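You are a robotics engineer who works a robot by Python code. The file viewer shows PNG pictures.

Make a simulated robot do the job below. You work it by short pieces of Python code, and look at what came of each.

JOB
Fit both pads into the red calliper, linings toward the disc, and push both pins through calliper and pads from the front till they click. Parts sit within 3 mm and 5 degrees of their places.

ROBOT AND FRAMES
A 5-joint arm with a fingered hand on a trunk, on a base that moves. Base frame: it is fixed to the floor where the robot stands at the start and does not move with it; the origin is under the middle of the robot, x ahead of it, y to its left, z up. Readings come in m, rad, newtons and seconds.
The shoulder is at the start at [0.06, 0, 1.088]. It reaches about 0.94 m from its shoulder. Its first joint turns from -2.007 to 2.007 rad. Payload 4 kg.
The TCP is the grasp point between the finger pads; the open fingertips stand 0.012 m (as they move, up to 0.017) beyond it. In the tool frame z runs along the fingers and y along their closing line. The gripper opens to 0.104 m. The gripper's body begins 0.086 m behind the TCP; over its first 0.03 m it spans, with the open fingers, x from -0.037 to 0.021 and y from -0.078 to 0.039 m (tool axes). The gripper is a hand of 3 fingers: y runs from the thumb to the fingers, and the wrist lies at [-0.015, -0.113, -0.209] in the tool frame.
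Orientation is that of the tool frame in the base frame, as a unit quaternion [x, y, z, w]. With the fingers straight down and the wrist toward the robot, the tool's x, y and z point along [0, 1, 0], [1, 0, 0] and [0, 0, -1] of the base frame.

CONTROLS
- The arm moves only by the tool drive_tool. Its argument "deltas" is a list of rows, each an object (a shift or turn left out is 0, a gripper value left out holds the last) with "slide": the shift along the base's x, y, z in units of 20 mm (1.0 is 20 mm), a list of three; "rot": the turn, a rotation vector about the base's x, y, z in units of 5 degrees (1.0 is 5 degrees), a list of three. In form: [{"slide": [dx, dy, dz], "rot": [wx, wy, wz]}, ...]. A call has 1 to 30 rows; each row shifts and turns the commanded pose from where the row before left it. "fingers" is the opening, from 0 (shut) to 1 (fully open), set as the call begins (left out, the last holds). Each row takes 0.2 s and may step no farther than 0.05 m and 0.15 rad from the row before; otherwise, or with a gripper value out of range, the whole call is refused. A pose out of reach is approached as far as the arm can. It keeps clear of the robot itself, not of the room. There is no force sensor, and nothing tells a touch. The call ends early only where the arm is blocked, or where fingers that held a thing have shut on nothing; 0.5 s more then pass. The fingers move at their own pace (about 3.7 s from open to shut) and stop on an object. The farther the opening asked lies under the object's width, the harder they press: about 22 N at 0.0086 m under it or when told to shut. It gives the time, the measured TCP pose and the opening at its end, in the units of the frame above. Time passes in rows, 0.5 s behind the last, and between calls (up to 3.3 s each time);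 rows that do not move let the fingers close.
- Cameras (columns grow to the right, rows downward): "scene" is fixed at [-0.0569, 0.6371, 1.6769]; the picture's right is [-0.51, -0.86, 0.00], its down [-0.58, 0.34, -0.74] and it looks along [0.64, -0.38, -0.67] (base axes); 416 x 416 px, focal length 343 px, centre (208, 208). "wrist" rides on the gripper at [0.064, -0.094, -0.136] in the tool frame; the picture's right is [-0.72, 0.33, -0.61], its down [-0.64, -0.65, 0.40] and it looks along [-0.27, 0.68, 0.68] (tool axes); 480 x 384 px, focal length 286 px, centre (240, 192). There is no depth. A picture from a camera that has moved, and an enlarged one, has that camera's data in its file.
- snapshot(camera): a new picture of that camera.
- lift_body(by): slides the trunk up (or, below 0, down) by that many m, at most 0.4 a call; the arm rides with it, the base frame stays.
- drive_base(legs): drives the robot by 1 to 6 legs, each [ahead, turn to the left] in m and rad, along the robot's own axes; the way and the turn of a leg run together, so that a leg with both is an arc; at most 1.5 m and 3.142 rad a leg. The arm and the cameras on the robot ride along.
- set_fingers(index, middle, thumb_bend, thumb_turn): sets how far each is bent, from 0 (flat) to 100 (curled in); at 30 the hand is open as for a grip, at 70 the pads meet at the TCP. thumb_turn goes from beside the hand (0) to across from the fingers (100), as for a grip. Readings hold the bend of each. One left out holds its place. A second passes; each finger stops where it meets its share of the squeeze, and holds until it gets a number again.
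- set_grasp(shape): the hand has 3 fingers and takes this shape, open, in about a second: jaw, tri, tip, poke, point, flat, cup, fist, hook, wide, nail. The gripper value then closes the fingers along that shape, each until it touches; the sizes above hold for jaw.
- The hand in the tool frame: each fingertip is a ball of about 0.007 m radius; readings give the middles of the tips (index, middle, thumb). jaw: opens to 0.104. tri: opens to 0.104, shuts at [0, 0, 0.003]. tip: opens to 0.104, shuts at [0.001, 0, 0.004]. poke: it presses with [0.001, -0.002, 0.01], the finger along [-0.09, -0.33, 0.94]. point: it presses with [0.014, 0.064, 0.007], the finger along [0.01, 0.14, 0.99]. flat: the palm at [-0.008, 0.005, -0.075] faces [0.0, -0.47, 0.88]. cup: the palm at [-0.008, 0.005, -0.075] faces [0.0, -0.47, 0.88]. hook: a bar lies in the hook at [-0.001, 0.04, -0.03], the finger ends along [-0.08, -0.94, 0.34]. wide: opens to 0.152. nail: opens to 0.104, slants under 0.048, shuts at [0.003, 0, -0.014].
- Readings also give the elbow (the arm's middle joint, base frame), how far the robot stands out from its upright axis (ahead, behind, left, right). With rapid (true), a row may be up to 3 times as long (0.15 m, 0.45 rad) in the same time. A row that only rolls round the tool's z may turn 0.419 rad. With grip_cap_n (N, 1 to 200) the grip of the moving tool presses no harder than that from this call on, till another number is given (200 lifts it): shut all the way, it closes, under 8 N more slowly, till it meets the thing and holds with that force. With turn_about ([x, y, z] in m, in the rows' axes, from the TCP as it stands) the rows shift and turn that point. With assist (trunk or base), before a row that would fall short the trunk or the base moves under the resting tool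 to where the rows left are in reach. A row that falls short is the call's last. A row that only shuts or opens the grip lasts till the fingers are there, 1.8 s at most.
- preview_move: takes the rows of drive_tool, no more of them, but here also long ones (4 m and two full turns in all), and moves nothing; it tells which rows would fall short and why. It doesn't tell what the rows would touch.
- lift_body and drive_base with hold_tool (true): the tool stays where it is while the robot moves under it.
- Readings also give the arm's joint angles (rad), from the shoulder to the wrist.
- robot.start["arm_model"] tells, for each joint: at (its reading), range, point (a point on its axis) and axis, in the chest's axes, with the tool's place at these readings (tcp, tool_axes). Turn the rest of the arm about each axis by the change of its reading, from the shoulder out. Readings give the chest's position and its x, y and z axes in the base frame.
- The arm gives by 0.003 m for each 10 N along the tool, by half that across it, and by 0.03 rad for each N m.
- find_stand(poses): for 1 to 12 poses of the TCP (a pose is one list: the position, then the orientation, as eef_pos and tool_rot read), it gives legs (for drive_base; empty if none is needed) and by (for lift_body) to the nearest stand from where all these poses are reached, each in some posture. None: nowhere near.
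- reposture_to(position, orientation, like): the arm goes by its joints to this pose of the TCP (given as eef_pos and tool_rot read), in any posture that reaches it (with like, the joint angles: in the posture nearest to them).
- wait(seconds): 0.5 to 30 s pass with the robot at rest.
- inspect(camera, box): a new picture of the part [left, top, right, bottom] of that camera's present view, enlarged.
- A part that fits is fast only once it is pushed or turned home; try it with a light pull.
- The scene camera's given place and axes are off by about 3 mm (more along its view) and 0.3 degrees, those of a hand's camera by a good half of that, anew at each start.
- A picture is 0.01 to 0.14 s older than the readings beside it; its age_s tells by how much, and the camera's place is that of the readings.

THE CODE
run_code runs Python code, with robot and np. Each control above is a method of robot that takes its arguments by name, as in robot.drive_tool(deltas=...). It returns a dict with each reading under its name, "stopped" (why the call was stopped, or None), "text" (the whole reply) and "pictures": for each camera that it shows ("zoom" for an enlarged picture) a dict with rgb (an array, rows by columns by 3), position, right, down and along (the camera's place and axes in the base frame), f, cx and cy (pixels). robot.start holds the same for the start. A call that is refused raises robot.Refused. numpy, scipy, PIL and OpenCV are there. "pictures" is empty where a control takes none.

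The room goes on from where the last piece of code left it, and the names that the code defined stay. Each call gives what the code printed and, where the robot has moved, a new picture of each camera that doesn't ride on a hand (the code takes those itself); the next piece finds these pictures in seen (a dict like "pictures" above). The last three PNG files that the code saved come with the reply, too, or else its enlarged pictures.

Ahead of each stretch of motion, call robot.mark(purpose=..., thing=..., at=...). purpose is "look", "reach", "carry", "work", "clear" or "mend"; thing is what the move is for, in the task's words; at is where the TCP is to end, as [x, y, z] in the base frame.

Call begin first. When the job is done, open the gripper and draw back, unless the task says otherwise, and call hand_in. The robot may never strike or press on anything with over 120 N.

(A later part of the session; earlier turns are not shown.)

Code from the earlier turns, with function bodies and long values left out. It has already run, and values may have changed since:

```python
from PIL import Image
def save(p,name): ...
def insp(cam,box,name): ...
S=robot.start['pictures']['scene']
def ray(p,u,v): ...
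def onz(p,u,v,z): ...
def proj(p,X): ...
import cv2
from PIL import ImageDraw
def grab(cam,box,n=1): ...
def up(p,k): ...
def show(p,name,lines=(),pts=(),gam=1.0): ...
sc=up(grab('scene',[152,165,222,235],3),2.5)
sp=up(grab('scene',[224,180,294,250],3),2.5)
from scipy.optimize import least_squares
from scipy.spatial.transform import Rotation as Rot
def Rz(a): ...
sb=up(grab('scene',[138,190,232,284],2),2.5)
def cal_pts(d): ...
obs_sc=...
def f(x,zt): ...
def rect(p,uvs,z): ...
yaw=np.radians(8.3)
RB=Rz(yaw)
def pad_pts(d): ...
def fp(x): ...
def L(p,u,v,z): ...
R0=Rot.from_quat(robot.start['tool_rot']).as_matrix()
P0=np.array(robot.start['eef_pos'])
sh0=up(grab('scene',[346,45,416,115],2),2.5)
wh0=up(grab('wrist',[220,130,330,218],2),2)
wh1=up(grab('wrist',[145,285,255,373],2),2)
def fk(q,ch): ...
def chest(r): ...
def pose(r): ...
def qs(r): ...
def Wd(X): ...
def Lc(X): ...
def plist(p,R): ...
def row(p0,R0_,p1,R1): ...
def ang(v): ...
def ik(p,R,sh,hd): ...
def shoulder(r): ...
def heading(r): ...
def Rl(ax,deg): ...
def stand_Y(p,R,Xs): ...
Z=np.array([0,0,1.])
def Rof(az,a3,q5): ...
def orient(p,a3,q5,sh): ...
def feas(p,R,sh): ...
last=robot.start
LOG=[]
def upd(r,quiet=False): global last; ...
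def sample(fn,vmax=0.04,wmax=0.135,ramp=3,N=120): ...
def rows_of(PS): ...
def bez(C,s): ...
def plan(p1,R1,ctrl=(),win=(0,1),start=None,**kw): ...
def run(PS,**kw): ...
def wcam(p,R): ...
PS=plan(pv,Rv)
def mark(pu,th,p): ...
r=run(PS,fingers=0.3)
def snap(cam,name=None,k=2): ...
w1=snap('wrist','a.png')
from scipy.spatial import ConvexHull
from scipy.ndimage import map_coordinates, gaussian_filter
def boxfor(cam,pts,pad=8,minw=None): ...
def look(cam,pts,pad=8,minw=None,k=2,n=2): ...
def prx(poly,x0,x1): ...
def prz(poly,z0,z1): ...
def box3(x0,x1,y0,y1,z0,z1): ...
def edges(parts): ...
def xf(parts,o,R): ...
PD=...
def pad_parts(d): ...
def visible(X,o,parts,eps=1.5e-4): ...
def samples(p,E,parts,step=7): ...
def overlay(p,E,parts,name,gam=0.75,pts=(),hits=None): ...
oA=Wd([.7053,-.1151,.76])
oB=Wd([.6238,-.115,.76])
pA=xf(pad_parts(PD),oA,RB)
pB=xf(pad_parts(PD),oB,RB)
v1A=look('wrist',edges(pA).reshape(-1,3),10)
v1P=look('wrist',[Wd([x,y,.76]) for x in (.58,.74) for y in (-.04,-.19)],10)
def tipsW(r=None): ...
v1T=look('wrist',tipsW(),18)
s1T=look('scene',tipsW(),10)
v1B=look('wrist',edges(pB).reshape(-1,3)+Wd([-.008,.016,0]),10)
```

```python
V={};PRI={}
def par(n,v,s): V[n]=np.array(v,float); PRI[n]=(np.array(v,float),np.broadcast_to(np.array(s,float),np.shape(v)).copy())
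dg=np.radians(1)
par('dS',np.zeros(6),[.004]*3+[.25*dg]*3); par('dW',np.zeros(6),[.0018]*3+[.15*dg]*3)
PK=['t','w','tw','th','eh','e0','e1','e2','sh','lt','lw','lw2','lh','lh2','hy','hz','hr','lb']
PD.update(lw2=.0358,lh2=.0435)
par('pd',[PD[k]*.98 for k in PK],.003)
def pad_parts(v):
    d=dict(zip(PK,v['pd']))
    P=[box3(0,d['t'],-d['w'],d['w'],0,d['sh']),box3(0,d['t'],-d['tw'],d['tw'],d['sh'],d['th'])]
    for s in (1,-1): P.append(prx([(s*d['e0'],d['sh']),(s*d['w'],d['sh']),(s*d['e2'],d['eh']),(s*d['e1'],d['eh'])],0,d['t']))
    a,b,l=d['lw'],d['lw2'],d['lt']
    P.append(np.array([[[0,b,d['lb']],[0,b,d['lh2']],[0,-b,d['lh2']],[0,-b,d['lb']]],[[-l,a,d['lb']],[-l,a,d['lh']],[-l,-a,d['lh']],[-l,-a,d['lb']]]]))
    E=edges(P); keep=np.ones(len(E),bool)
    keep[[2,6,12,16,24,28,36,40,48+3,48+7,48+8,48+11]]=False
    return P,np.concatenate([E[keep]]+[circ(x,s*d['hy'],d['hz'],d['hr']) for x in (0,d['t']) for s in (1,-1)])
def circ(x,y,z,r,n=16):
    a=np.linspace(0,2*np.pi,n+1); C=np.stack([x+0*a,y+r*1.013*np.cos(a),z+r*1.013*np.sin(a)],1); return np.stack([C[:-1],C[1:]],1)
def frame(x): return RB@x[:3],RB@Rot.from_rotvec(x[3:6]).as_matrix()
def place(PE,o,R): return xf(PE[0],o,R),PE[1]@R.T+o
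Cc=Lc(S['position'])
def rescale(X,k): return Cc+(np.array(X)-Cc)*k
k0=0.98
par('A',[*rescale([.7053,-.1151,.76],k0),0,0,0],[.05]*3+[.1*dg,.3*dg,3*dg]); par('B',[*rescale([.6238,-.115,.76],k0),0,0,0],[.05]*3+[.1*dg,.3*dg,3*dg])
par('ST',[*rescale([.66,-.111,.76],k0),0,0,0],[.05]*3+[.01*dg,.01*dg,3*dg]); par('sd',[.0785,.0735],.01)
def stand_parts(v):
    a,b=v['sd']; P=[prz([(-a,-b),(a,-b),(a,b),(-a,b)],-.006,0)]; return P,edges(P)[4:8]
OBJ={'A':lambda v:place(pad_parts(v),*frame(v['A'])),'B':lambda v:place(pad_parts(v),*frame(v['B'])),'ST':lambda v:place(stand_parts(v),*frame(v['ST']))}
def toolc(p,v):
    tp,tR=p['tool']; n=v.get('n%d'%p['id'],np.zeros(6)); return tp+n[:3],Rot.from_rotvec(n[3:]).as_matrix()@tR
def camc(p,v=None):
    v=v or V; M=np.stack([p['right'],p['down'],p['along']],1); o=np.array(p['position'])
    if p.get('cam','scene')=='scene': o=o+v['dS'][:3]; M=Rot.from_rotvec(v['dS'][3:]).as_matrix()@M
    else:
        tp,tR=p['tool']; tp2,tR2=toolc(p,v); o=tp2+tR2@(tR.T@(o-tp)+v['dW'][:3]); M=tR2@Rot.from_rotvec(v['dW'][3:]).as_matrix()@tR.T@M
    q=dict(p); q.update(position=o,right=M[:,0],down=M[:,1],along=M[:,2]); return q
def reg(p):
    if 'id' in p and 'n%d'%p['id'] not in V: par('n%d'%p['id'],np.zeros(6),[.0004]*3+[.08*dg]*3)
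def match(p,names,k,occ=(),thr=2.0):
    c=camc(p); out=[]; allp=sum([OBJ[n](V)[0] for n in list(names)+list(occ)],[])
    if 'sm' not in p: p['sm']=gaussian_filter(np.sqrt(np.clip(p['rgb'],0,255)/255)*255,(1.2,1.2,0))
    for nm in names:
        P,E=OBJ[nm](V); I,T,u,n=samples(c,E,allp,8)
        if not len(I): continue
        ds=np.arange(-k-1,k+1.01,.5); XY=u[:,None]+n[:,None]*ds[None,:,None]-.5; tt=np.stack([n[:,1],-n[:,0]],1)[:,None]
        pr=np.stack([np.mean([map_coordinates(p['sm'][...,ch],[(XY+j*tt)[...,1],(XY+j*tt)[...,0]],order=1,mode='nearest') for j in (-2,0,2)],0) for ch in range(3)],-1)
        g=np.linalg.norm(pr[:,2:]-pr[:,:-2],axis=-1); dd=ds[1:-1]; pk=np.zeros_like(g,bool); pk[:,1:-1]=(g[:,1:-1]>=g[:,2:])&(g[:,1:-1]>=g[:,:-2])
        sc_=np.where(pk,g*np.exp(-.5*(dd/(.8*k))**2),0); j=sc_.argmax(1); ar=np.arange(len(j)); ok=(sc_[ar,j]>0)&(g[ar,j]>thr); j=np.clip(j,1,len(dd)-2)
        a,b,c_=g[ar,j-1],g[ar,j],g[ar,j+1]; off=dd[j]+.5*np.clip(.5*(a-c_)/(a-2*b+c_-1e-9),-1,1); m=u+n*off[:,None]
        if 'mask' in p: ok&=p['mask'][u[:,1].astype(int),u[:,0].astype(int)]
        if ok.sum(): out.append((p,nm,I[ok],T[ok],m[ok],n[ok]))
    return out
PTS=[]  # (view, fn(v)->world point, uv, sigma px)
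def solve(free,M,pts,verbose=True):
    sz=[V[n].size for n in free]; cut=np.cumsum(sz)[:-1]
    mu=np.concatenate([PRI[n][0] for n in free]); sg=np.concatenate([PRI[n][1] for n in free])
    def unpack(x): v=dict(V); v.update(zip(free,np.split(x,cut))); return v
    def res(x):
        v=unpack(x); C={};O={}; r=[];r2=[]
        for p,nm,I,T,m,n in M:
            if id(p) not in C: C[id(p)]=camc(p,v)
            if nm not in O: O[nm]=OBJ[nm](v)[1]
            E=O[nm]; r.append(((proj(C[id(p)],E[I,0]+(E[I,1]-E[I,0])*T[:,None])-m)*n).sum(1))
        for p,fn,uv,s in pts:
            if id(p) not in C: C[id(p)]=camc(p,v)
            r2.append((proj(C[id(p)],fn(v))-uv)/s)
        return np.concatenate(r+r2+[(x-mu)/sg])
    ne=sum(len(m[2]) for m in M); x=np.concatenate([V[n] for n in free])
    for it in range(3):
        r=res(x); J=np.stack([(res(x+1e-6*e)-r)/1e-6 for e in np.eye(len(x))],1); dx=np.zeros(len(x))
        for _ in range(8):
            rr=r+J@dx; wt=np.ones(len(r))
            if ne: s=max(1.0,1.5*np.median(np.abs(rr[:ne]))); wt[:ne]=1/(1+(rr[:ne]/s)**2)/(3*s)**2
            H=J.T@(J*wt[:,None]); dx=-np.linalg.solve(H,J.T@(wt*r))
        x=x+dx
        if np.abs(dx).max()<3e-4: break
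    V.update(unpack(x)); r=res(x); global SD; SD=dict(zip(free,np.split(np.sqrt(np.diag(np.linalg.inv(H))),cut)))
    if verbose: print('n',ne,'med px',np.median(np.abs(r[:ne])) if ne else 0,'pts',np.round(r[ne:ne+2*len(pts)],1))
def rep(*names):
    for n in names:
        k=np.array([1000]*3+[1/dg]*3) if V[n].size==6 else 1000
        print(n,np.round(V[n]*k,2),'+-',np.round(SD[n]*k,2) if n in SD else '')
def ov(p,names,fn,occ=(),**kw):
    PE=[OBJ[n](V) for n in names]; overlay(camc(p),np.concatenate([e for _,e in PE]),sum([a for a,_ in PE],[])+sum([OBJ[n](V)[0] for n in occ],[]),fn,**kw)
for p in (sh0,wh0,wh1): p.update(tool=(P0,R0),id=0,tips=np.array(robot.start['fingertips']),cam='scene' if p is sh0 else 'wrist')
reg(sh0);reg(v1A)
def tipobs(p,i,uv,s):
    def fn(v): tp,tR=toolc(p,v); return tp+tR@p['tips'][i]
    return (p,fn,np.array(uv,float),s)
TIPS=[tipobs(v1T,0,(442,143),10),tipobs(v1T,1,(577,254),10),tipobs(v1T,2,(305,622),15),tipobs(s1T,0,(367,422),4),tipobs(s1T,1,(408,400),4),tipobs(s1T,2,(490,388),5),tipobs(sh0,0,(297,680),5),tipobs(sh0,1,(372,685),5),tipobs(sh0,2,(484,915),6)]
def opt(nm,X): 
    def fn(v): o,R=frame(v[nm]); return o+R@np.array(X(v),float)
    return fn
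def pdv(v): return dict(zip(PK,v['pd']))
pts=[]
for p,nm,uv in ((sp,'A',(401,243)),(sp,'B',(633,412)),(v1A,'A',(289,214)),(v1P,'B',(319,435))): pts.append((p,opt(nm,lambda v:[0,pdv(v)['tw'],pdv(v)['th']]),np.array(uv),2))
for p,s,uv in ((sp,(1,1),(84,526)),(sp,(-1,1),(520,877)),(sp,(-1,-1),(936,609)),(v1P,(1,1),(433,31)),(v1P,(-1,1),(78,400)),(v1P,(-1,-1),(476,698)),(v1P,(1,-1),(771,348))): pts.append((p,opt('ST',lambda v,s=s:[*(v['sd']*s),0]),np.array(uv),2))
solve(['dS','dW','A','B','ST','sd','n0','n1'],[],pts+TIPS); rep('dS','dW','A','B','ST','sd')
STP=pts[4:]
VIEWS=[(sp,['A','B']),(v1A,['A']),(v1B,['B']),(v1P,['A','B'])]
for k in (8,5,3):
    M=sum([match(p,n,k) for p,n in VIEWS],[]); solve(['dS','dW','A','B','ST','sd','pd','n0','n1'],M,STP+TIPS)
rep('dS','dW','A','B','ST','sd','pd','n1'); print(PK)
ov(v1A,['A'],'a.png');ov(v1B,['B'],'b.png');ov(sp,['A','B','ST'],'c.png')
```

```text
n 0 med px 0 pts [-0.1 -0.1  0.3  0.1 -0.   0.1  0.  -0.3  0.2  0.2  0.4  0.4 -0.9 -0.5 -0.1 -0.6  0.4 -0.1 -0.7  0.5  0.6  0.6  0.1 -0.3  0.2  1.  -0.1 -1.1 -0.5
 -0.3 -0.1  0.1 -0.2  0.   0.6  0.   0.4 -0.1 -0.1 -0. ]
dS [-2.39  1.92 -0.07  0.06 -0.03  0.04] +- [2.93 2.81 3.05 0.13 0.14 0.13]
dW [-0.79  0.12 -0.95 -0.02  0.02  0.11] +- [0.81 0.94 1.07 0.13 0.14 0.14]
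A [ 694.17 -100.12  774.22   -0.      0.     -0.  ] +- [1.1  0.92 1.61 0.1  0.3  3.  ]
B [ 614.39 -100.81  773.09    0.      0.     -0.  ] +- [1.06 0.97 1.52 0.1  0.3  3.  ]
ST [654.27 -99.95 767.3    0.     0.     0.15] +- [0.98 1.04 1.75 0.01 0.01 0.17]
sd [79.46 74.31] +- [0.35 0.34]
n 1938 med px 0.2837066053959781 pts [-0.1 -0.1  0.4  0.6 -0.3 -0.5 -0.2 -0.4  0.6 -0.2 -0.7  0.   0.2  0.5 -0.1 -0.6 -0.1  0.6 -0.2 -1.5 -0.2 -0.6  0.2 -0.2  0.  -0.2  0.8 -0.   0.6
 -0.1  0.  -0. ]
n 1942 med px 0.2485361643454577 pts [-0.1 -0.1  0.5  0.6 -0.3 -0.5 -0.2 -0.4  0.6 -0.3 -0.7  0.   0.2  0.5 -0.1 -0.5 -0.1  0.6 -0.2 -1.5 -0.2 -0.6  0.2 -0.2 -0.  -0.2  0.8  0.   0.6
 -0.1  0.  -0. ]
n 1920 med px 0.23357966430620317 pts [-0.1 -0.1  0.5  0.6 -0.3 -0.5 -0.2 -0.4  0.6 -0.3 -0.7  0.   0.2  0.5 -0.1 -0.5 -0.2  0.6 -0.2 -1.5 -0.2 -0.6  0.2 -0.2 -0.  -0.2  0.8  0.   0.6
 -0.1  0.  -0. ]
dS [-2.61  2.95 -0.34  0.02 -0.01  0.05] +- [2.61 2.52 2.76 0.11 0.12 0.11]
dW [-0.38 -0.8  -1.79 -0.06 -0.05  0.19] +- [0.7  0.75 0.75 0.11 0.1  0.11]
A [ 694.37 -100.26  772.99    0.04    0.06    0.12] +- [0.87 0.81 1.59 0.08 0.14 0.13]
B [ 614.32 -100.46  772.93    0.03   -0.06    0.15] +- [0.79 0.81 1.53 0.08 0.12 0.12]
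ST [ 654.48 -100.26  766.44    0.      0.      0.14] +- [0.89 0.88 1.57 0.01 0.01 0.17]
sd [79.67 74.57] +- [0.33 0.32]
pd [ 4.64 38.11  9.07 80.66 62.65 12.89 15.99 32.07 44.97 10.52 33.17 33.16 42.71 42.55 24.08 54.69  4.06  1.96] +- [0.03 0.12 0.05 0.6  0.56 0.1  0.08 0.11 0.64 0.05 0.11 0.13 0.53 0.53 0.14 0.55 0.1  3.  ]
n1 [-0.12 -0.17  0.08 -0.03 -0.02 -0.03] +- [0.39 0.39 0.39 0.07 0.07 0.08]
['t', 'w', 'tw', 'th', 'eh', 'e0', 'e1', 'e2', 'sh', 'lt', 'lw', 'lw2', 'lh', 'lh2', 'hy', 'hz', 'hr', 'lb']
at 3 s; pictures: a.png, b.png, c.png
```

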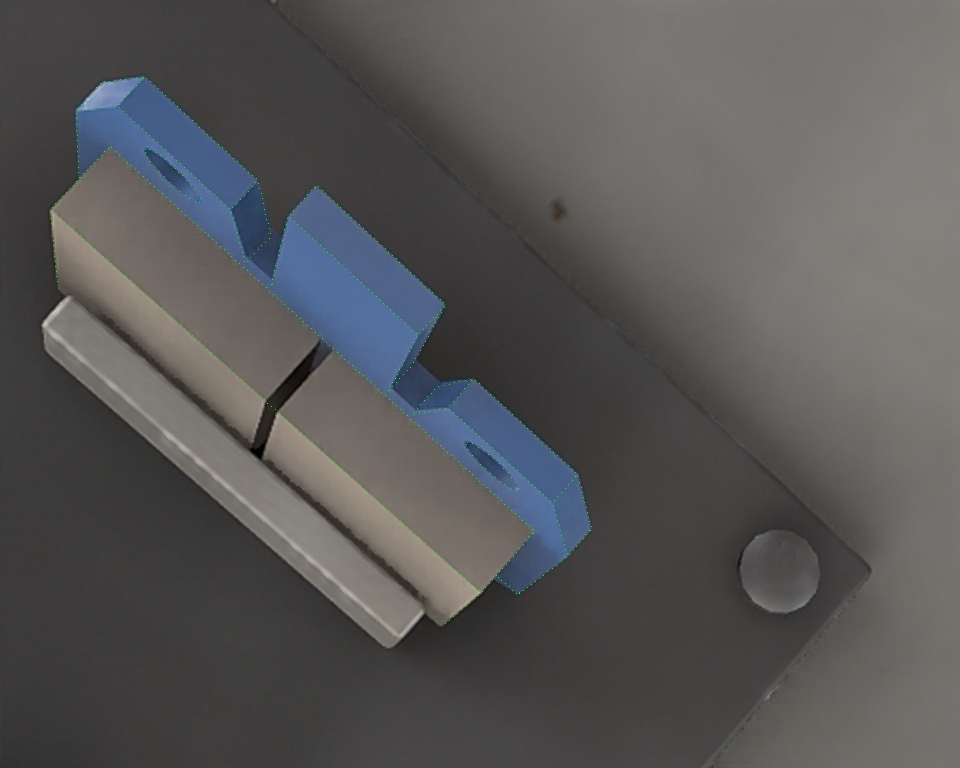

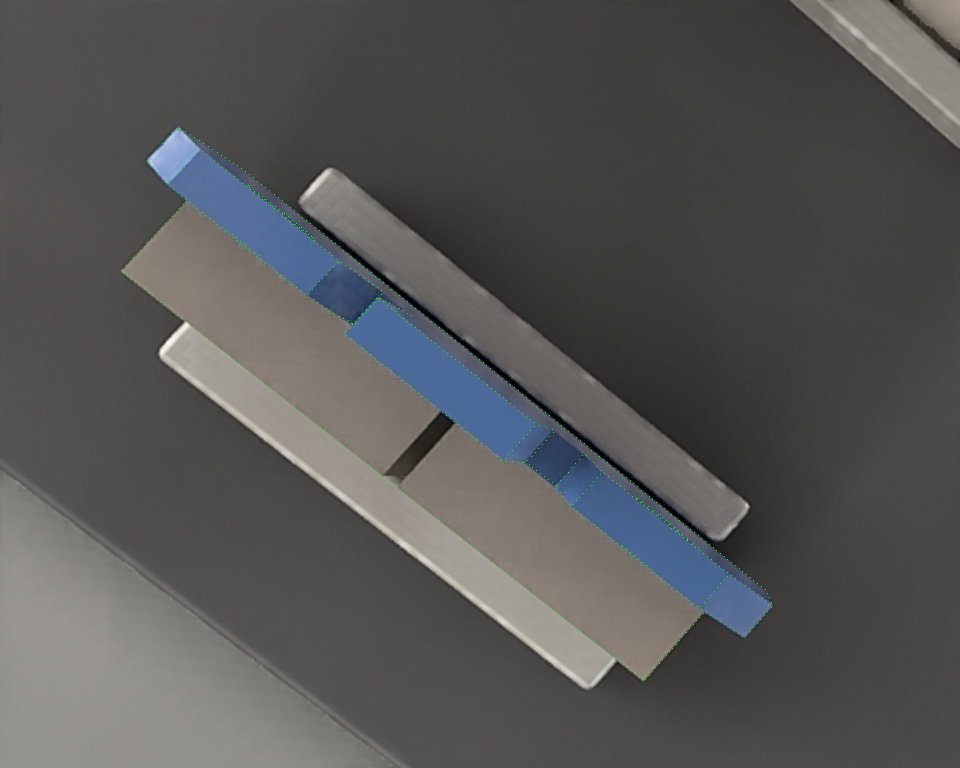

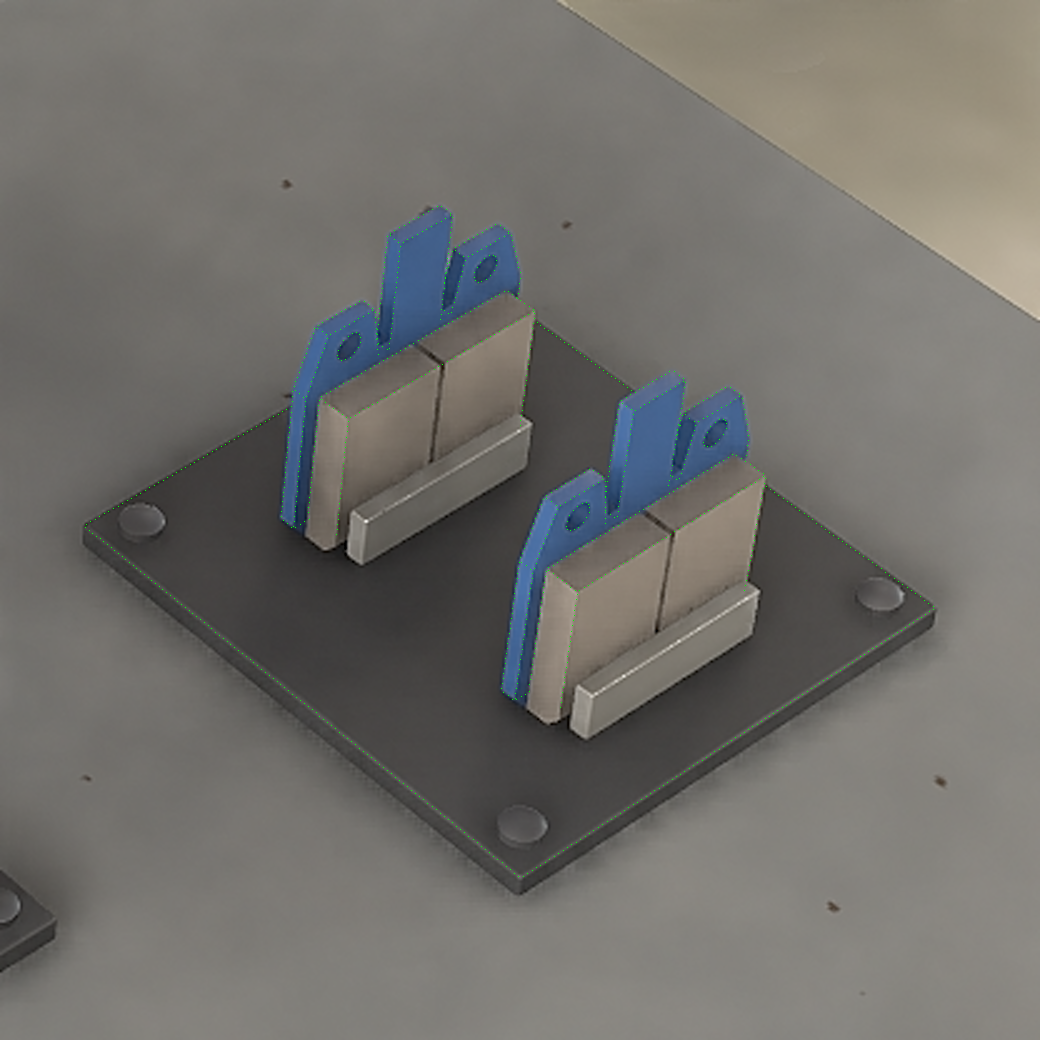

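```python
def grip_pad(nm,a=0,rev=False,dz=0.002):
    o,R=frame(V[nm]); d=pdv(V); Rt=np.array([[0,1,0],[1,0,0],[0,0,-1.]]).T
    if rev: Rt=Rz(np.pi)@Rt
    Rt=R@Rot.from_rotvec([a*dg,0,0]).as_matrix()@Rt
    return o+R@[d['t']/2,0,d['th']-dz]+Rt@[0.0024,0,0],Rt
gA,RA_=grip_pad('A'); Xs=0.105; Ys=stand_Y(gA,RA_,Xs); print(Lc(gA),Ys)
def base_after(legs,r=None):
    r=r or last; c,M=chest(r); c=c.copy(); h=np.arctan2(M[1,0],M[0,0])
    for a,t in legs:
        ch=a*np.sinc(t/2/np.pi); c[:2]+=ch*np.array([np.cos(h+t/2),np.sin(h+t/2)]); h+=t
    return c+0.06*np.array([np.cos(h),np.sin(h),0]),h
turn=yaw-80*dg
s=least_squares(lambda x:Lc(base_after([[x[0],0],[x[1],turn]])[0])[:2]-[Xs,Ys],[0.04,0.08]); legs=[[float(s.x[0]),0.0],[float(s.x[1]),float(turn)]]; print(legs)
r=upd(robot.drive_base(legs=legs,hold_tool=True)); print(r['text'])
print('miss',np.degrees(Lc(feas(gA,RA_,shoulder(last))[2])))
```

```text
[ 0.6968 -0.0979  0.8517] -0.11482233418554905
[[0.045597040293252664, 0.0], [0.07478540353354361, -1.2514010736799341]]
t 14.5 stopped None TCP loc [ 0.6214 -0.1846  1.0004] open 0.0301 q [-1.234  0.592  1.41   1.145 -0.166] sh [ 0.106  -0.1154  1.0879] hd -79.75
time: 14.5
eef_pos: [0.6415, -0.093, 1.0004]
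tool_rot: [0.615, 0.72, -0.242, -0.208]
opening: 0.0301
shape: jaw
bend: [58.0, 58.0, 58.0, 100.0]
fingertips: [[0.0065, 0.023, 0.0035], [-0.0115, 0.0227, 0.0041], [0.0003, -0.0224, 0.0023]]
joint angles: [-1.234, 0.592, 0.0, 1.41, 0.0, 1.145, -0.166]
elbow: [0.3429, -0.0974, 1.3499]
trunk travel left (down, up): [-0.601, 0.389]
robot x, y, heading: [0.1056, -0.0427, -1.247]
stands out: [0.294, 0.286, 0.579, 0.326]
chest position: [0.1022, -0.0421, 1.0878]
chest axes: [[0.3231, -0.9464, -0.0001], [0.9464, 0.3231, -0.0003], [0.0003, 0.0, 1.0]]
miss [0.0264 0.0001 0.0184]
at 14 s; pictures: scene
```

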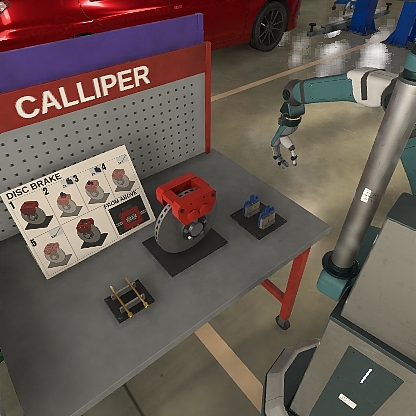

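```python
def objpts(*names): return np.concatenate([OBJ[n](V)[1].reshape(-1,3) for n in names])
v2P=look('wrist',objpts('A','B'),6); reg(v2P); s2T=look('scene',tipsW(),10)
PS=plan(gA+0.03*Z,RA_,ctrl=[gA+0.09*Z]); run(PS)
v3A=look('wrist',objpts('A'),8); v3T=look('wrist',np.r_[tipsW(),[gA]],14); s3T=look('scene',np.r_[tipsW(),[gA]],10); reg(v3A); w3=snap('wrist','c.png')
ov(v3A,['A'],'a.png'); ov(s3T,['A','B'],'b.png',pts=tipsW()); print(proj(camc(s3T),tipsW()))
print(Lc(fk(qs(last),chest(last))[0]))
```

```text
plan rows 8 orientation miss deg(local) [0.0264 0.0001 0.0184] joint margin [0.559  0.9054 0.7159 0.86   2.8392] Dmax 0.578
t 16.6 stopped None TCP loc [ 0.6959 -0.0966  0.8825] open 0.0301 q [-1.389  0.611  1.854  0.033  0.   ] sh [ 0.106  -0.1153  1.0879] hd -79.75
  err mm(local) [-0.8248  1.3347  0.8483] deg [0.0198 0.0127 0.0014]
[[364.9574 368.2174]
 [407.1744 347.6635]
 [482.8129 429.6309]]
[ 0.6954 -0.0985  0.8817]
at 17 s; pictures: scene, c.png, a.png, b.png
```

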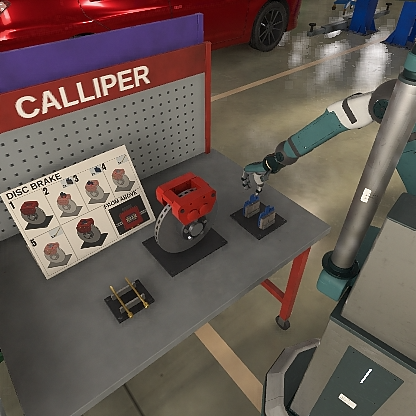

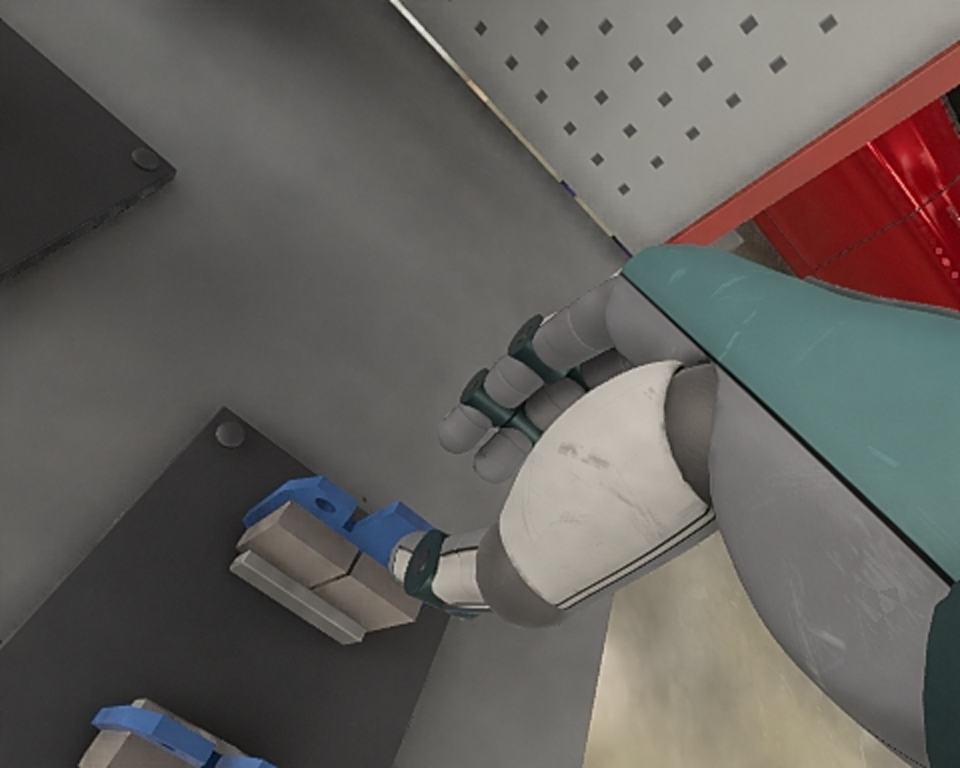

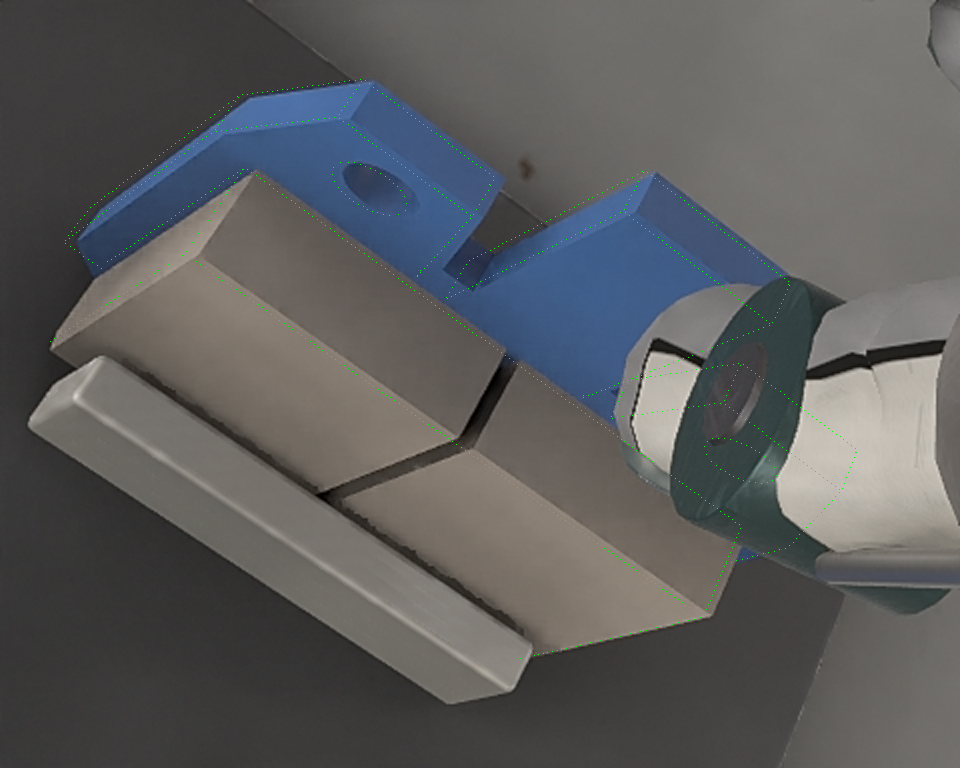

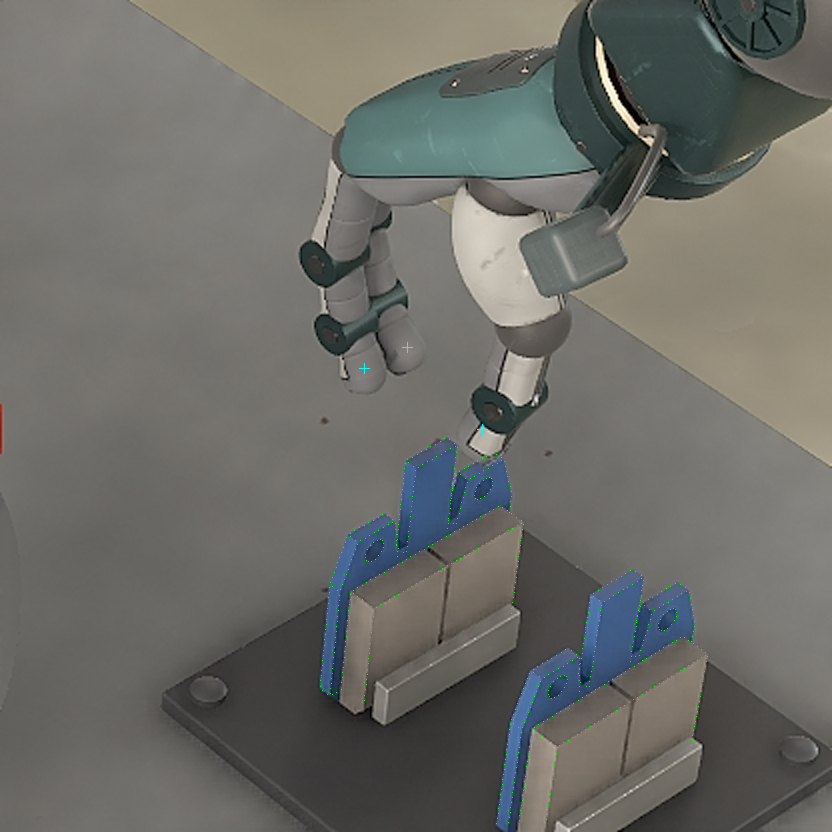

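```python
def colmask(p,kind,dil=7):
    a=gaussian_filter(np.clip(p['rgb'],1,255),(1,1,0)); r_,g_,b_=a[...,0],a[...,1],a[...,2]; m=np.zeros(r_.shape,bool)
    if 'b' in kind: m|=(b_>1.5*r_)&(b_>1.25*g_)
    if 'r' in kind: m|=(r_>1.8*g_)&(r_>1.8*b_)
    if 'g' in kind: m|=(r_>1.6*b_)&(g_>1.35*b_)&(r_<1.7*g_)
    return cv2.dilate(m.astype(np.uint8),np.ones((2*dil+1,)*2,np.uint8))>0
CK=['xi','xo','yt','yw','yb','zb','yo','z1','z2','y3','z3','yh','zh','hr','zb2','dt','dz','dr']
par('cd',[.0268,.0587,.061,.039,.068,-.003,.071,-.010,-.043,.050,-.082,.0242,-.0099,.0035,-.02,.010,-.022,.12],[.003]*16+[.01,.02])
def cal_parts(v):
    d=dict(zip(CK,v['cd'])); poly=[(d['yt'],0),(d['yo'],d['z1']),(d['yo'],d['z2']),(d['y3'],d['z3'])]; poly=poly+[(-y,z) for y,z in poly[::-1]]
    P=[prx(poly,d['xi'],d['xo']),prx(poly,-d['xo'],-d['xi'])]+[box3(-d['xi'],d['xi'],s*d['yw'],s*d['yb'],d['zb2'],d['zb']) for s in (1,-1)]
    E=[edges(P)]+[circ(x,s*d['yh'],d['zh'],d['hr']) for x in (-d['xo'],-d['xi'],d['xi'],d['xo']) for s in (1,-1)]
    a=np.linspace(0,2*np.pi,96,endpoint=False); D=prx(list(zip(d['dr']*np.sin(a),d['dz']-d['dr']+d['dr']*np.cos(a))),-d['dt'],d['dt'])
    return P+[D],np.concatenate(E+[edges([D])[:192]])
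OBJ['C']=lambda v:place(cal_parts(v),*frame(v['C']))
par('C',[.705,.19,1.028,0,0,0.13*dg],[.05]*3+[.01*dg,.01*dg,1*dg]); par('cb',[0,.095,.12],.05)
CP=[(sc,opt('C',lambda v,k=k:cal_pts(v['cd'][:13])[k]),np.array(uv),3) for k,uv in obs_sc.items()]
def cbase(s):
    def fn(v):
        o,R=frame(v['C']); X=o+R@[v['cb'][0]+s[0]*v['cb'][1],s[1]*v['cb'][2],0]; X[2]=v['ST'][2]; return X
    return fn
w3.update(cam='wrist',tool=v3A['tool'],id=v3A['id']); w1.update(cam='wrist',tool=v1A['tool'],id=1)
CB=[(sb,cbase(s),np.array(uv),6) for s,uv in (((1,1),(44,581)),((-1,1),(380,954)),((-1,-1),(993,572)))]
solve(['C','cd','cb'],[],CP+CB,False); rep('C','cd','cb')
for n in ('n0','n1','n2','n3'): PRI[n][1][:3]=.0008
TIPS+=[tipobs(s3T,0,(364,369),3),tipobs(s3T,1,(404,350),3),tipobs(s3T,2,(484,433),4)]
VIEWS+=[(v2P,['A','B']),(v3A,['A']),(sc,['C']),(sb,['C'])]
FREE=['dS','dW','A','B','ST','sd','pd','C','cd','cb','n0','n1','n2','n3']
for k in (14,8,5,3):
    M=sum([match(p,n,k) for p,n in VIEWS],[]); solve(FREE,M,STP+TIPS+CB,k==3)
rep(*FREE); print(CK)
for i in (1,2,3): print('fk-eef',i,(fk(qs(LOG[i-1]),chest(LOG[i-1]))[0]-pose(LOG[i-1])[0])*1000)
ov(v3A,['A'],'a.png');ov(sc,['C'],'b.png');ov(sb,['C'],'c.png')
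print(proj(camc(w3),cbase((1,-1))(V)),proj(camc(w1),cbase((-1,-1))(V)))
```

```text
C [ 704.46  190.08 1028.09    0.     -0.      0.02] +- [1.93 1.29 1.88 0.01 0.01 0.12]
cd [ 26.69  58.3   60.4   38.83  67.54  -2.88  70.42  -9.92 -42.52  49.89 -81.71  24.13  -9.81   3.5  -20.    10.   -22.   120.  ] +- [ 0.25  0.29  0.3   0.49  0.39  0.42  0.34  0.52  0.55  0.5   0.71  0.34  0.49  3.    3.    3.   10.   20.  ]
cb [ 24.81  94.43 119.87] +- [2.22 1.47 1.29]
n 4765 med px 0.24620194373622106 pts [-0.1 -0.1  0.5  0.5 -0.3 -0.4 -0.3 -0.4  0.6 -0.3 -0.6  0.   0.2  0.6 -0.1 -0.6 -0.1  0.6 -0.1 -1.6 -0.2 -0.5  0.2 -0.   0.  -0.1  0.7  0.1  0.5
  0.  -0.   0.  -0.   0.4  0.7 -0.1 -0.5 -0.3  0.3 -0.2 -0.3  0.   0.1  0.2]
dS [-1.9   2.41 -2.23 -0.05 -0.03  0.07] +- [2.11 2.08 1.64 0.04 0.04 0.1 ]
dW [-0.29 -0.95 -1.83 -0.08 -0.04  0.21] +- [0.63 0.62 0.67 0.1  0.08 0.1 ]
A [ 694.59 -100.85  772.92    0.03    0.09    0.15] +- [0.72 0.76 1.19 0.07 0.12 0.11]
B [ 614.63 -101.07  772.85    0.02   -0.04    0.18] +- [0.66 0.75 1.19 0.08 0.1  0.11]
ST [ 654.75 -100.88  766.62    0.      0.      0.17] +- [0.74 0.81 1.22 0.01 0.01 0.16]
sd [79.58 74.5 ] +- [0.31 0.3 ]
pd [ 4.63 38.08  9.06 80.8  62.82 12.87 15.96 32.03 45.06 10.51 33.11 33.13 42.86 42.8  24.07 54.85  4.08  1.96] +- [0.03 0.1  0.04 0.52 0.48 0.09 0.07 0.09 0.52 0.04 0.09 0.1  0.46 0.45 0.1  0.48 0.07 3.  ]
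C [ 705.09  189.34 1027.37    0.      0.      0.14] +- [2.16 1.64 2.04 0.01 0.01 0.11]
cd [ 26.39  58.22  60.17  38.9   67.6   -2.37  70.23 -10.01 -43.54  50.03 -82.39  24.09 -10.01   3.3  -22.7   10.16 -18.03 120.42] +- [0.11 0.22 0.24 0.18 0.26 0.11 0.26 0.17 0.28 0.23 0.34 0.15 0.14 0.09 0.26 0.08 0.14 0.45]
cb [ 24.09  94.31 119.67] +- [2.21 1.48 1.31]
n0 [ 0.57  0.44 -0.14  0.    0.    0.01] +- [0.69 0.75 0.68 0.08 0.08 0.08]
n1 [ 0.39 -0.68 -0.25 -0.05  0.    0.01] +- [0.48 0.47 0.47 0.07 0.06 0.05]
n2 [-0.55 -0.21  0.47  0.02 -0.02 -0.06] +- [0.49 0.48 0.49 0.07 0.06 0.06]
n3 [-0.34  0.35  0.01 -0.01 -0.01  0.  ] +- [0.54 0.51 0.59 0.07 0.07 0.07]
['xi', 'xo', 'yt', 'yw', 'yb', 'zb', 'yo', 'z1', 'z2', 'y3', 'z3', 'yh', 'zh', 'hr', 'zb2', 'dt', 'dz', 'dr']
fk-eef 1 [-0.0891 -0.6965  3.0863]
fk-eef 2 [-0.331  -0.8344 -1.2574]
fk-eef 3 [-0.2913 -1.9832 -0.7611]
[177.432  170.8668] [ 36.9604 105.8473]
at 17 s; pictures: a.png, b.png, c.png
```

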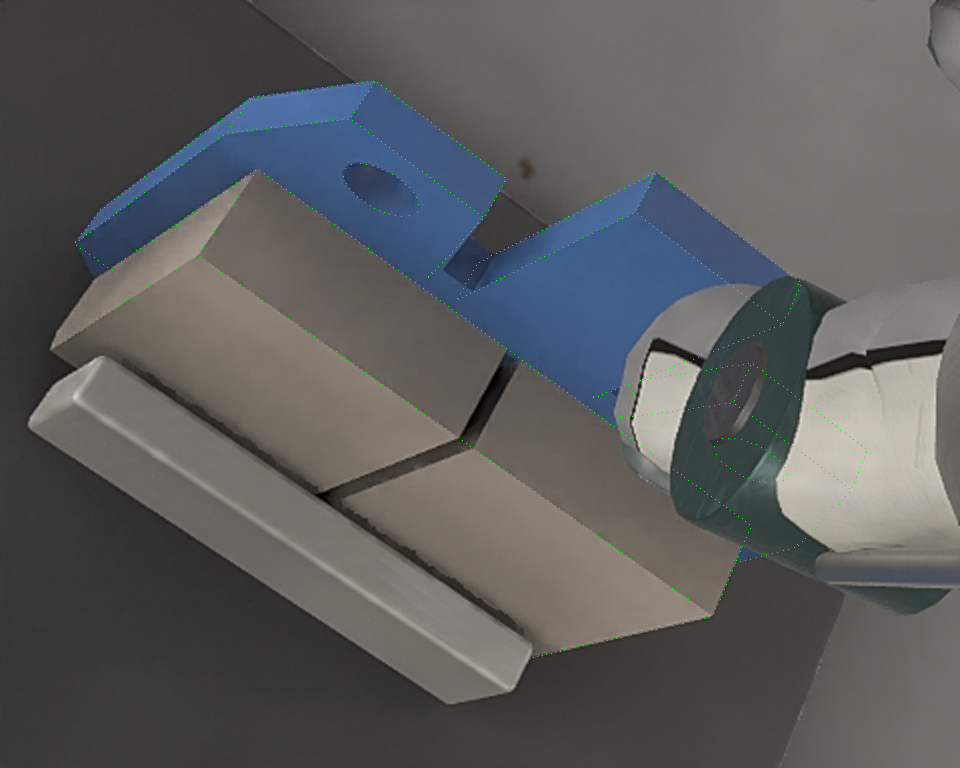

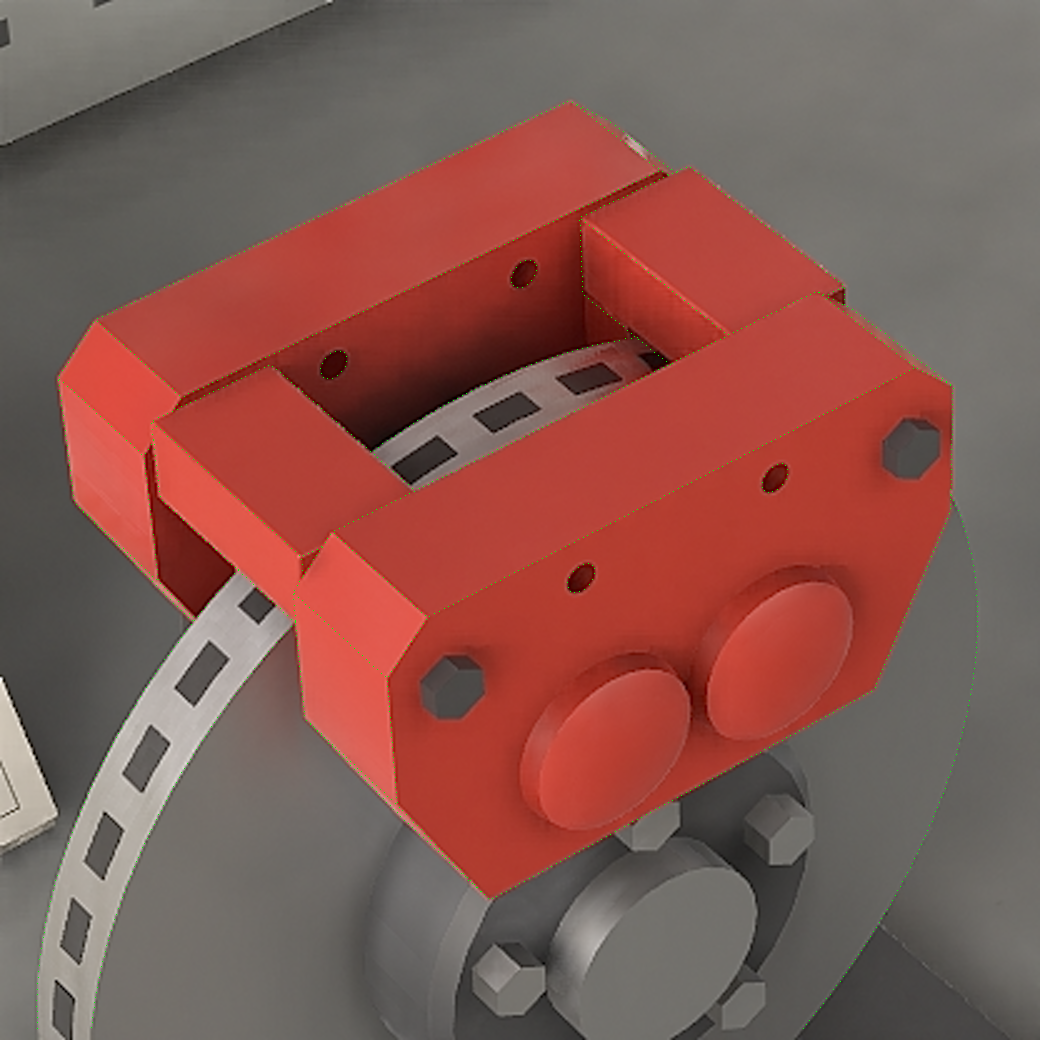

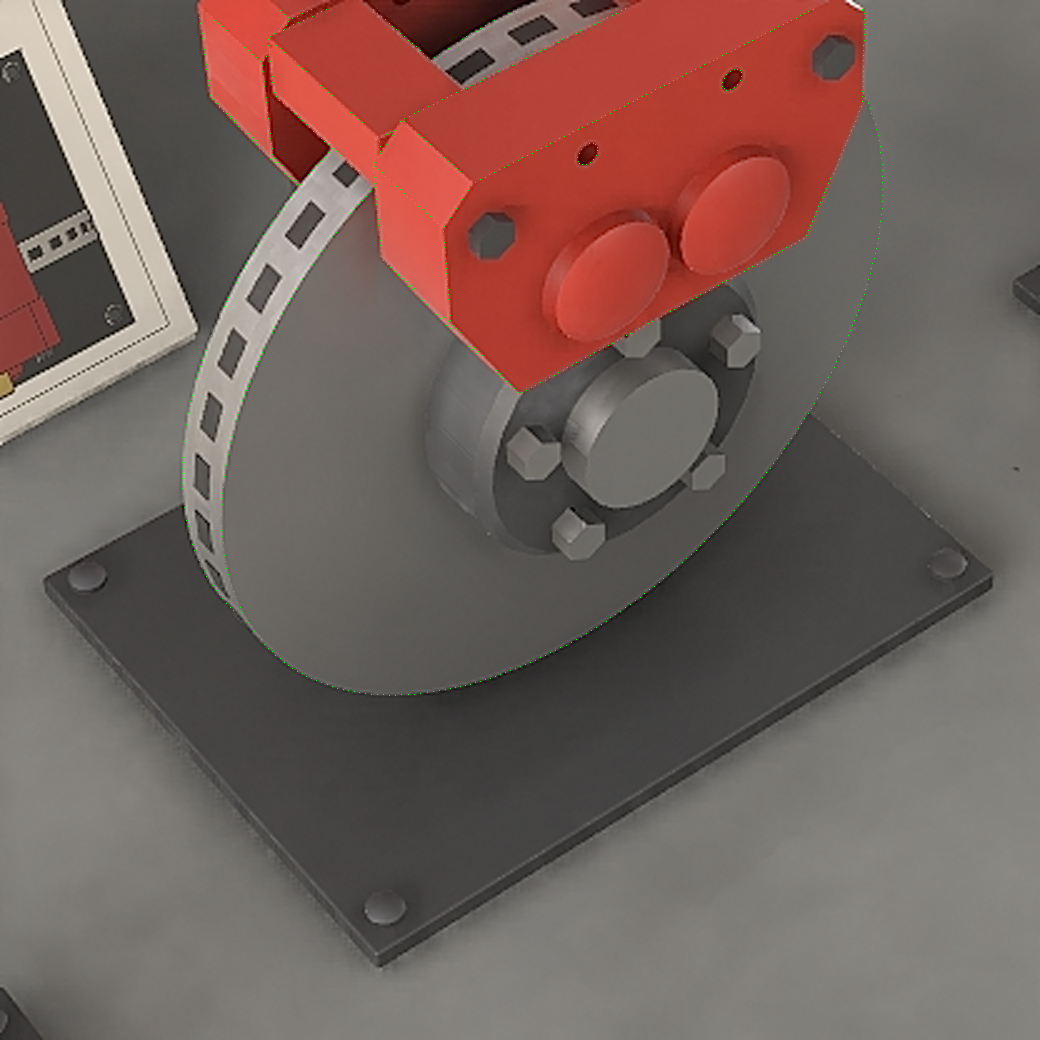

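```python
CB+=[(w3,cbase((1,-1)),np.array([177,171.]),1.5),(w1,cbase((-1,-1)),np.array([37,106.]),1.5)]
def now():
    n=V.get('n%d'%len(LOG),np.zeros(6)); p,R=pose(last); return p+n[:3],Rot.from_rotvec(n[3:]).as_matrix()@R
gA,RA_=grip_pad('A')
PS=plan(gA,RA_,start=now(),vmax=0.012,ramp=2); run(PS,fingers=0.12); print(last['fingertips'])
v4A=look('wrist',objpts('A'),8); reg(v4A); s4=look('scene',np.r_[tipsW(),[gA]],10); v4T=look('wrist',tipsW(),20)
for k in (14,6,3): solve(['n4'],match(v4A,['A'],k),[],k==3)
rep('n4'); o,R=frame(V['A']); p_,R_=now(); T_=p_+np.array(last['fingertips'])@R_.T; print('tips in pad frame',(T_-o)@R*1000)
ov(v4T,['A'],'a.png',pts=T_); ov(s4,['A'],'b.png',pts=T_)
```

```text
plan rows 4 orientation miss deg(local) [-0.0156 -0.     -0.0109] joint margin [0.5565 0.9243 0.7119 1.9738 2.9979] Dmax 0.479
t 17.9 stopped None TCP loc [ 0.6984 -0.0985  0.8515] open 0.0114 q [-1.386  0.682  1.845 -0.028 -0.003] sh [ 0.1059 -0.1154  1.0879] hd -79.75
  err mm(local) [ 1.3796  0.0364 -0.2109] deg [-0.0821  0.1583 -0.0868]
[[0.0061, 0.0103, 0.0036], [-0.011, 0.0124, 0.0038], [0.0001, -0.0111, 0.002]]
n 191 med px 0.7704159071003314 pts []
n4 [-0.4  -0.13  0.18  0.    0.03 -0.01] +- [0.14 0.08 0.22 0.07 0.07 0.07]
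tips in pad frame [[13.576   8.4343 75.1279]
 [15.6442 -8.6698 74.948 ]
 [-7.8296  2.476  76.8064]]
at 18 s; pictures: scene, a.png, b.png
```

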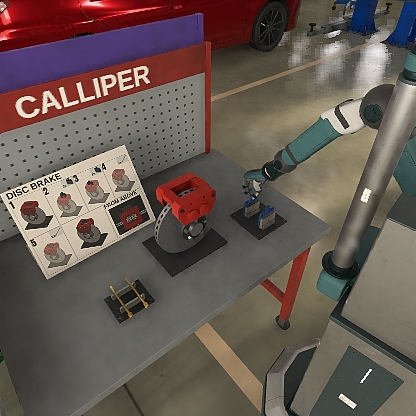

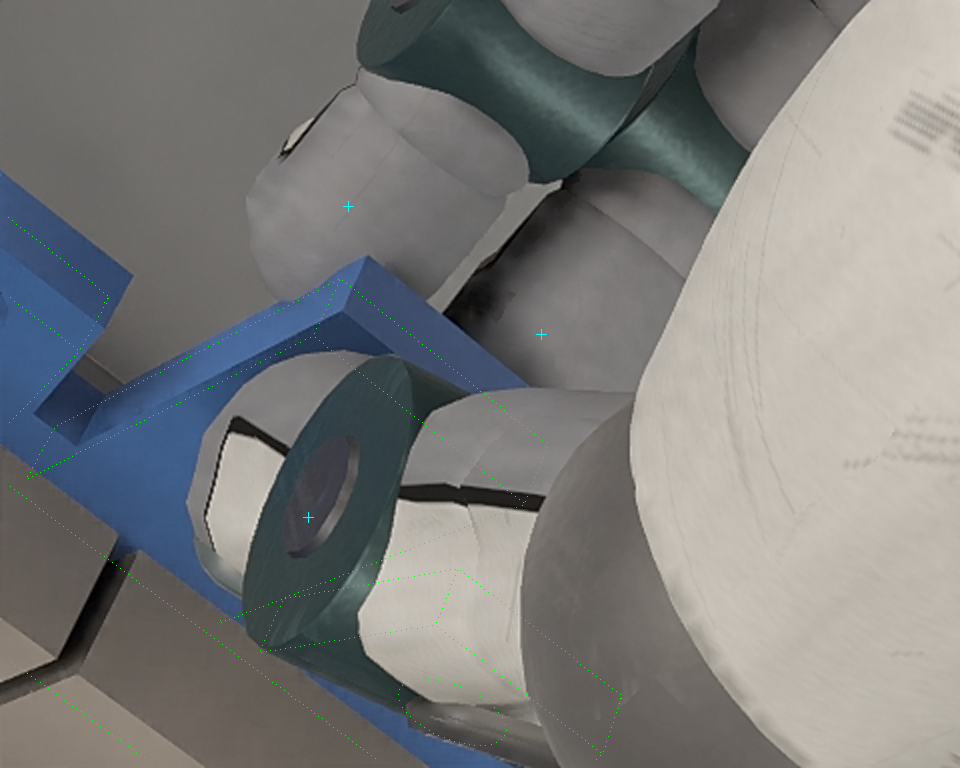

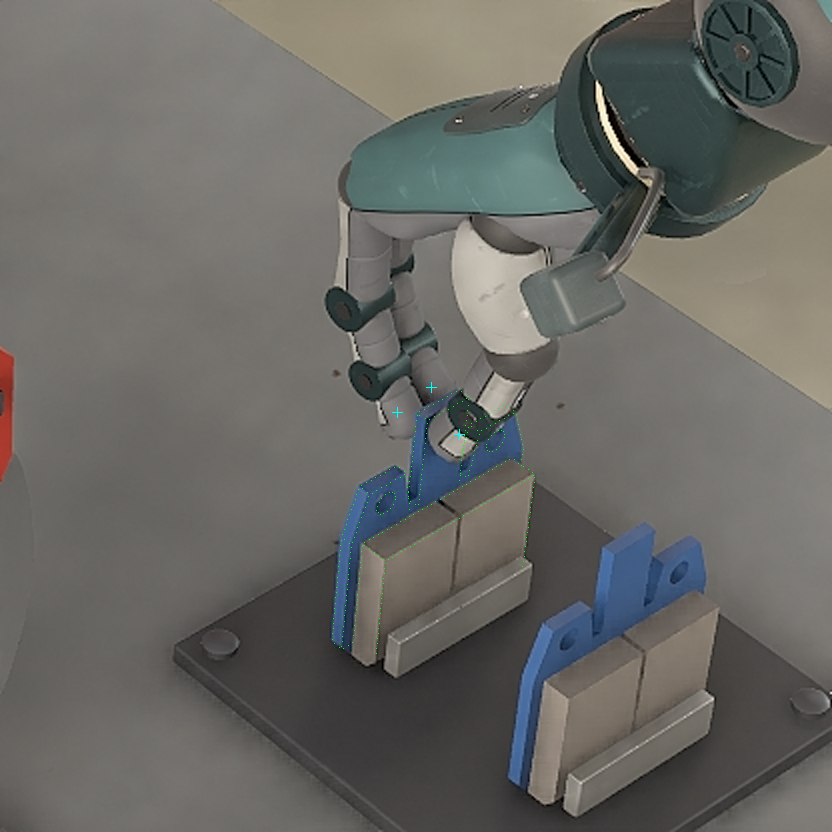

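```python
A0=V['A'].copy(); V['n4'][:]=0
def newpad(nm,x,s=(.005,3)):
    par(nm,x,[s[0]]*3+[s[1]*dg]*3); OBJ[nm]=lambda v,nm=nm:place(pad_parts(v),*frame(v[nm]))
newpad('A4',A0)
def PP(nm,key):
    F={'TLf':lambda d:[0,d['tw'],d['th']],'TLr':lambda d:[d['t'],d['tw'],d['th']],'TRf':lambda d:[0,-d['tw'],d['th']],'TRr':lambda d:[d['t'],-d['tw'],d['th']],
       'ELir':lambda d:[d['t'],d['e1'],d['eh']],'ELor':lambda d:[d['t'],d['e2'],d['eh']],'ELof':lambda d:[0,d['e2'],d['eh']],'LC':lambda d:[-d['lt'],0,d['lh']],'LL':lambda d:[-d['lt'],d['lw'],d['lh']],'LR':lambda d:[-d['lt'],-d['lw'],d['lh']],'BLf':lambda d:[0,d['w'],0],'BLr':lambda d:[d['t'],d['w'],0],'BRr':lambda d:[d['t'],-d['w'],0],'ERor':lambda d:[d['t'],-d['e2'],d['eh']],'SLr':lambda d:[d['t'],d['w'],d['sh']]}
    return opt(nm,lambda v:F[key](pdv(v)))
solve(['A4'],[],[(v4T,PP('A4',k),np.array(uv),2) for k,uv in (('TLf',(343,312)),('TLr',(368,255)),('ELir',(133,275)),('LC',(66,668)))],False)
for k in (12,6,3): solve(['A4','n4'],sum([match(p,['A4'],k) for p in (v4A,v4T,s4)],[]),[],k==3)
rep('A','A4','n4')
def tipsin(nm): o,R=frame(V[nm]); p_,R_=now(); T_=p_+np.array(last['fingertips'])@R_.T; print('tips in pad frame',(T_-o)@R*1000); return T_
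T_=tipsin('A4'); print(last['text'])
ov(v4T,['A4'],'a.png',pts=T_); ov(v4A,['A4'],'b.png',pts=T_)
```

```text
n 1053 med px 0.2757516971296318 pts []
A [ 694.59 -100.85  772.92    0.03    0.09    0.15] +- 
A4 [ 694.93 -101.1   772.78    0.1     0.77    0.1 ] +- [0.24 0.27 0.3  0.09 0.1  0.09]
n4 [-1.15 -0.05 -0.99 -0.    0.01  0.  ] +- [0.25 0.22 0.28 0.08 0.08 0.08]
tips in pad frame [[11.6238  8.9815 74.2234]
 [13.7117 -8.1206 74.092 ]
 [-9.7943  3.0029 75.6515]]
time: 17.9
eef_pos: [0.7053, 0.0034, 0.8515]
tool_rot: [0.654, 0.757, -0.002, -0.001]
opening: 0.0114
shape: jaw
bend: [68.0, 66.0, 65.0, 100.0]
fingertips: [[0.0061, 0.0103, 0.0036], [-0.011, 0.0124, 0.0038], [0.0001, -0.0111, 0.002]]
joint angles: [-1.386, 0.682, 0.0, 1.845, 0.0, -0.028, -0.003]
elbow: [0.3606, -0.0634, 1.3261]
joints allow a turn about the tool's z of: [0.0, 0.0]
trunk travel left (down, up): [-0.601, 0.389]
robot x, y, heading: [0.1056, -0.0427, -1.247]
stands out: [0.286, 0.286, 0.635, 0.326]
chest position: [0.102, -0.0421, 1.0878]
chest axes: [[0.3235, -0.9462, 0.0], [0.9462, 0.3235, -0.0001], [0.0001, 0.0, 1.0]]
at 18 s; pictures: a.png, b.png
```

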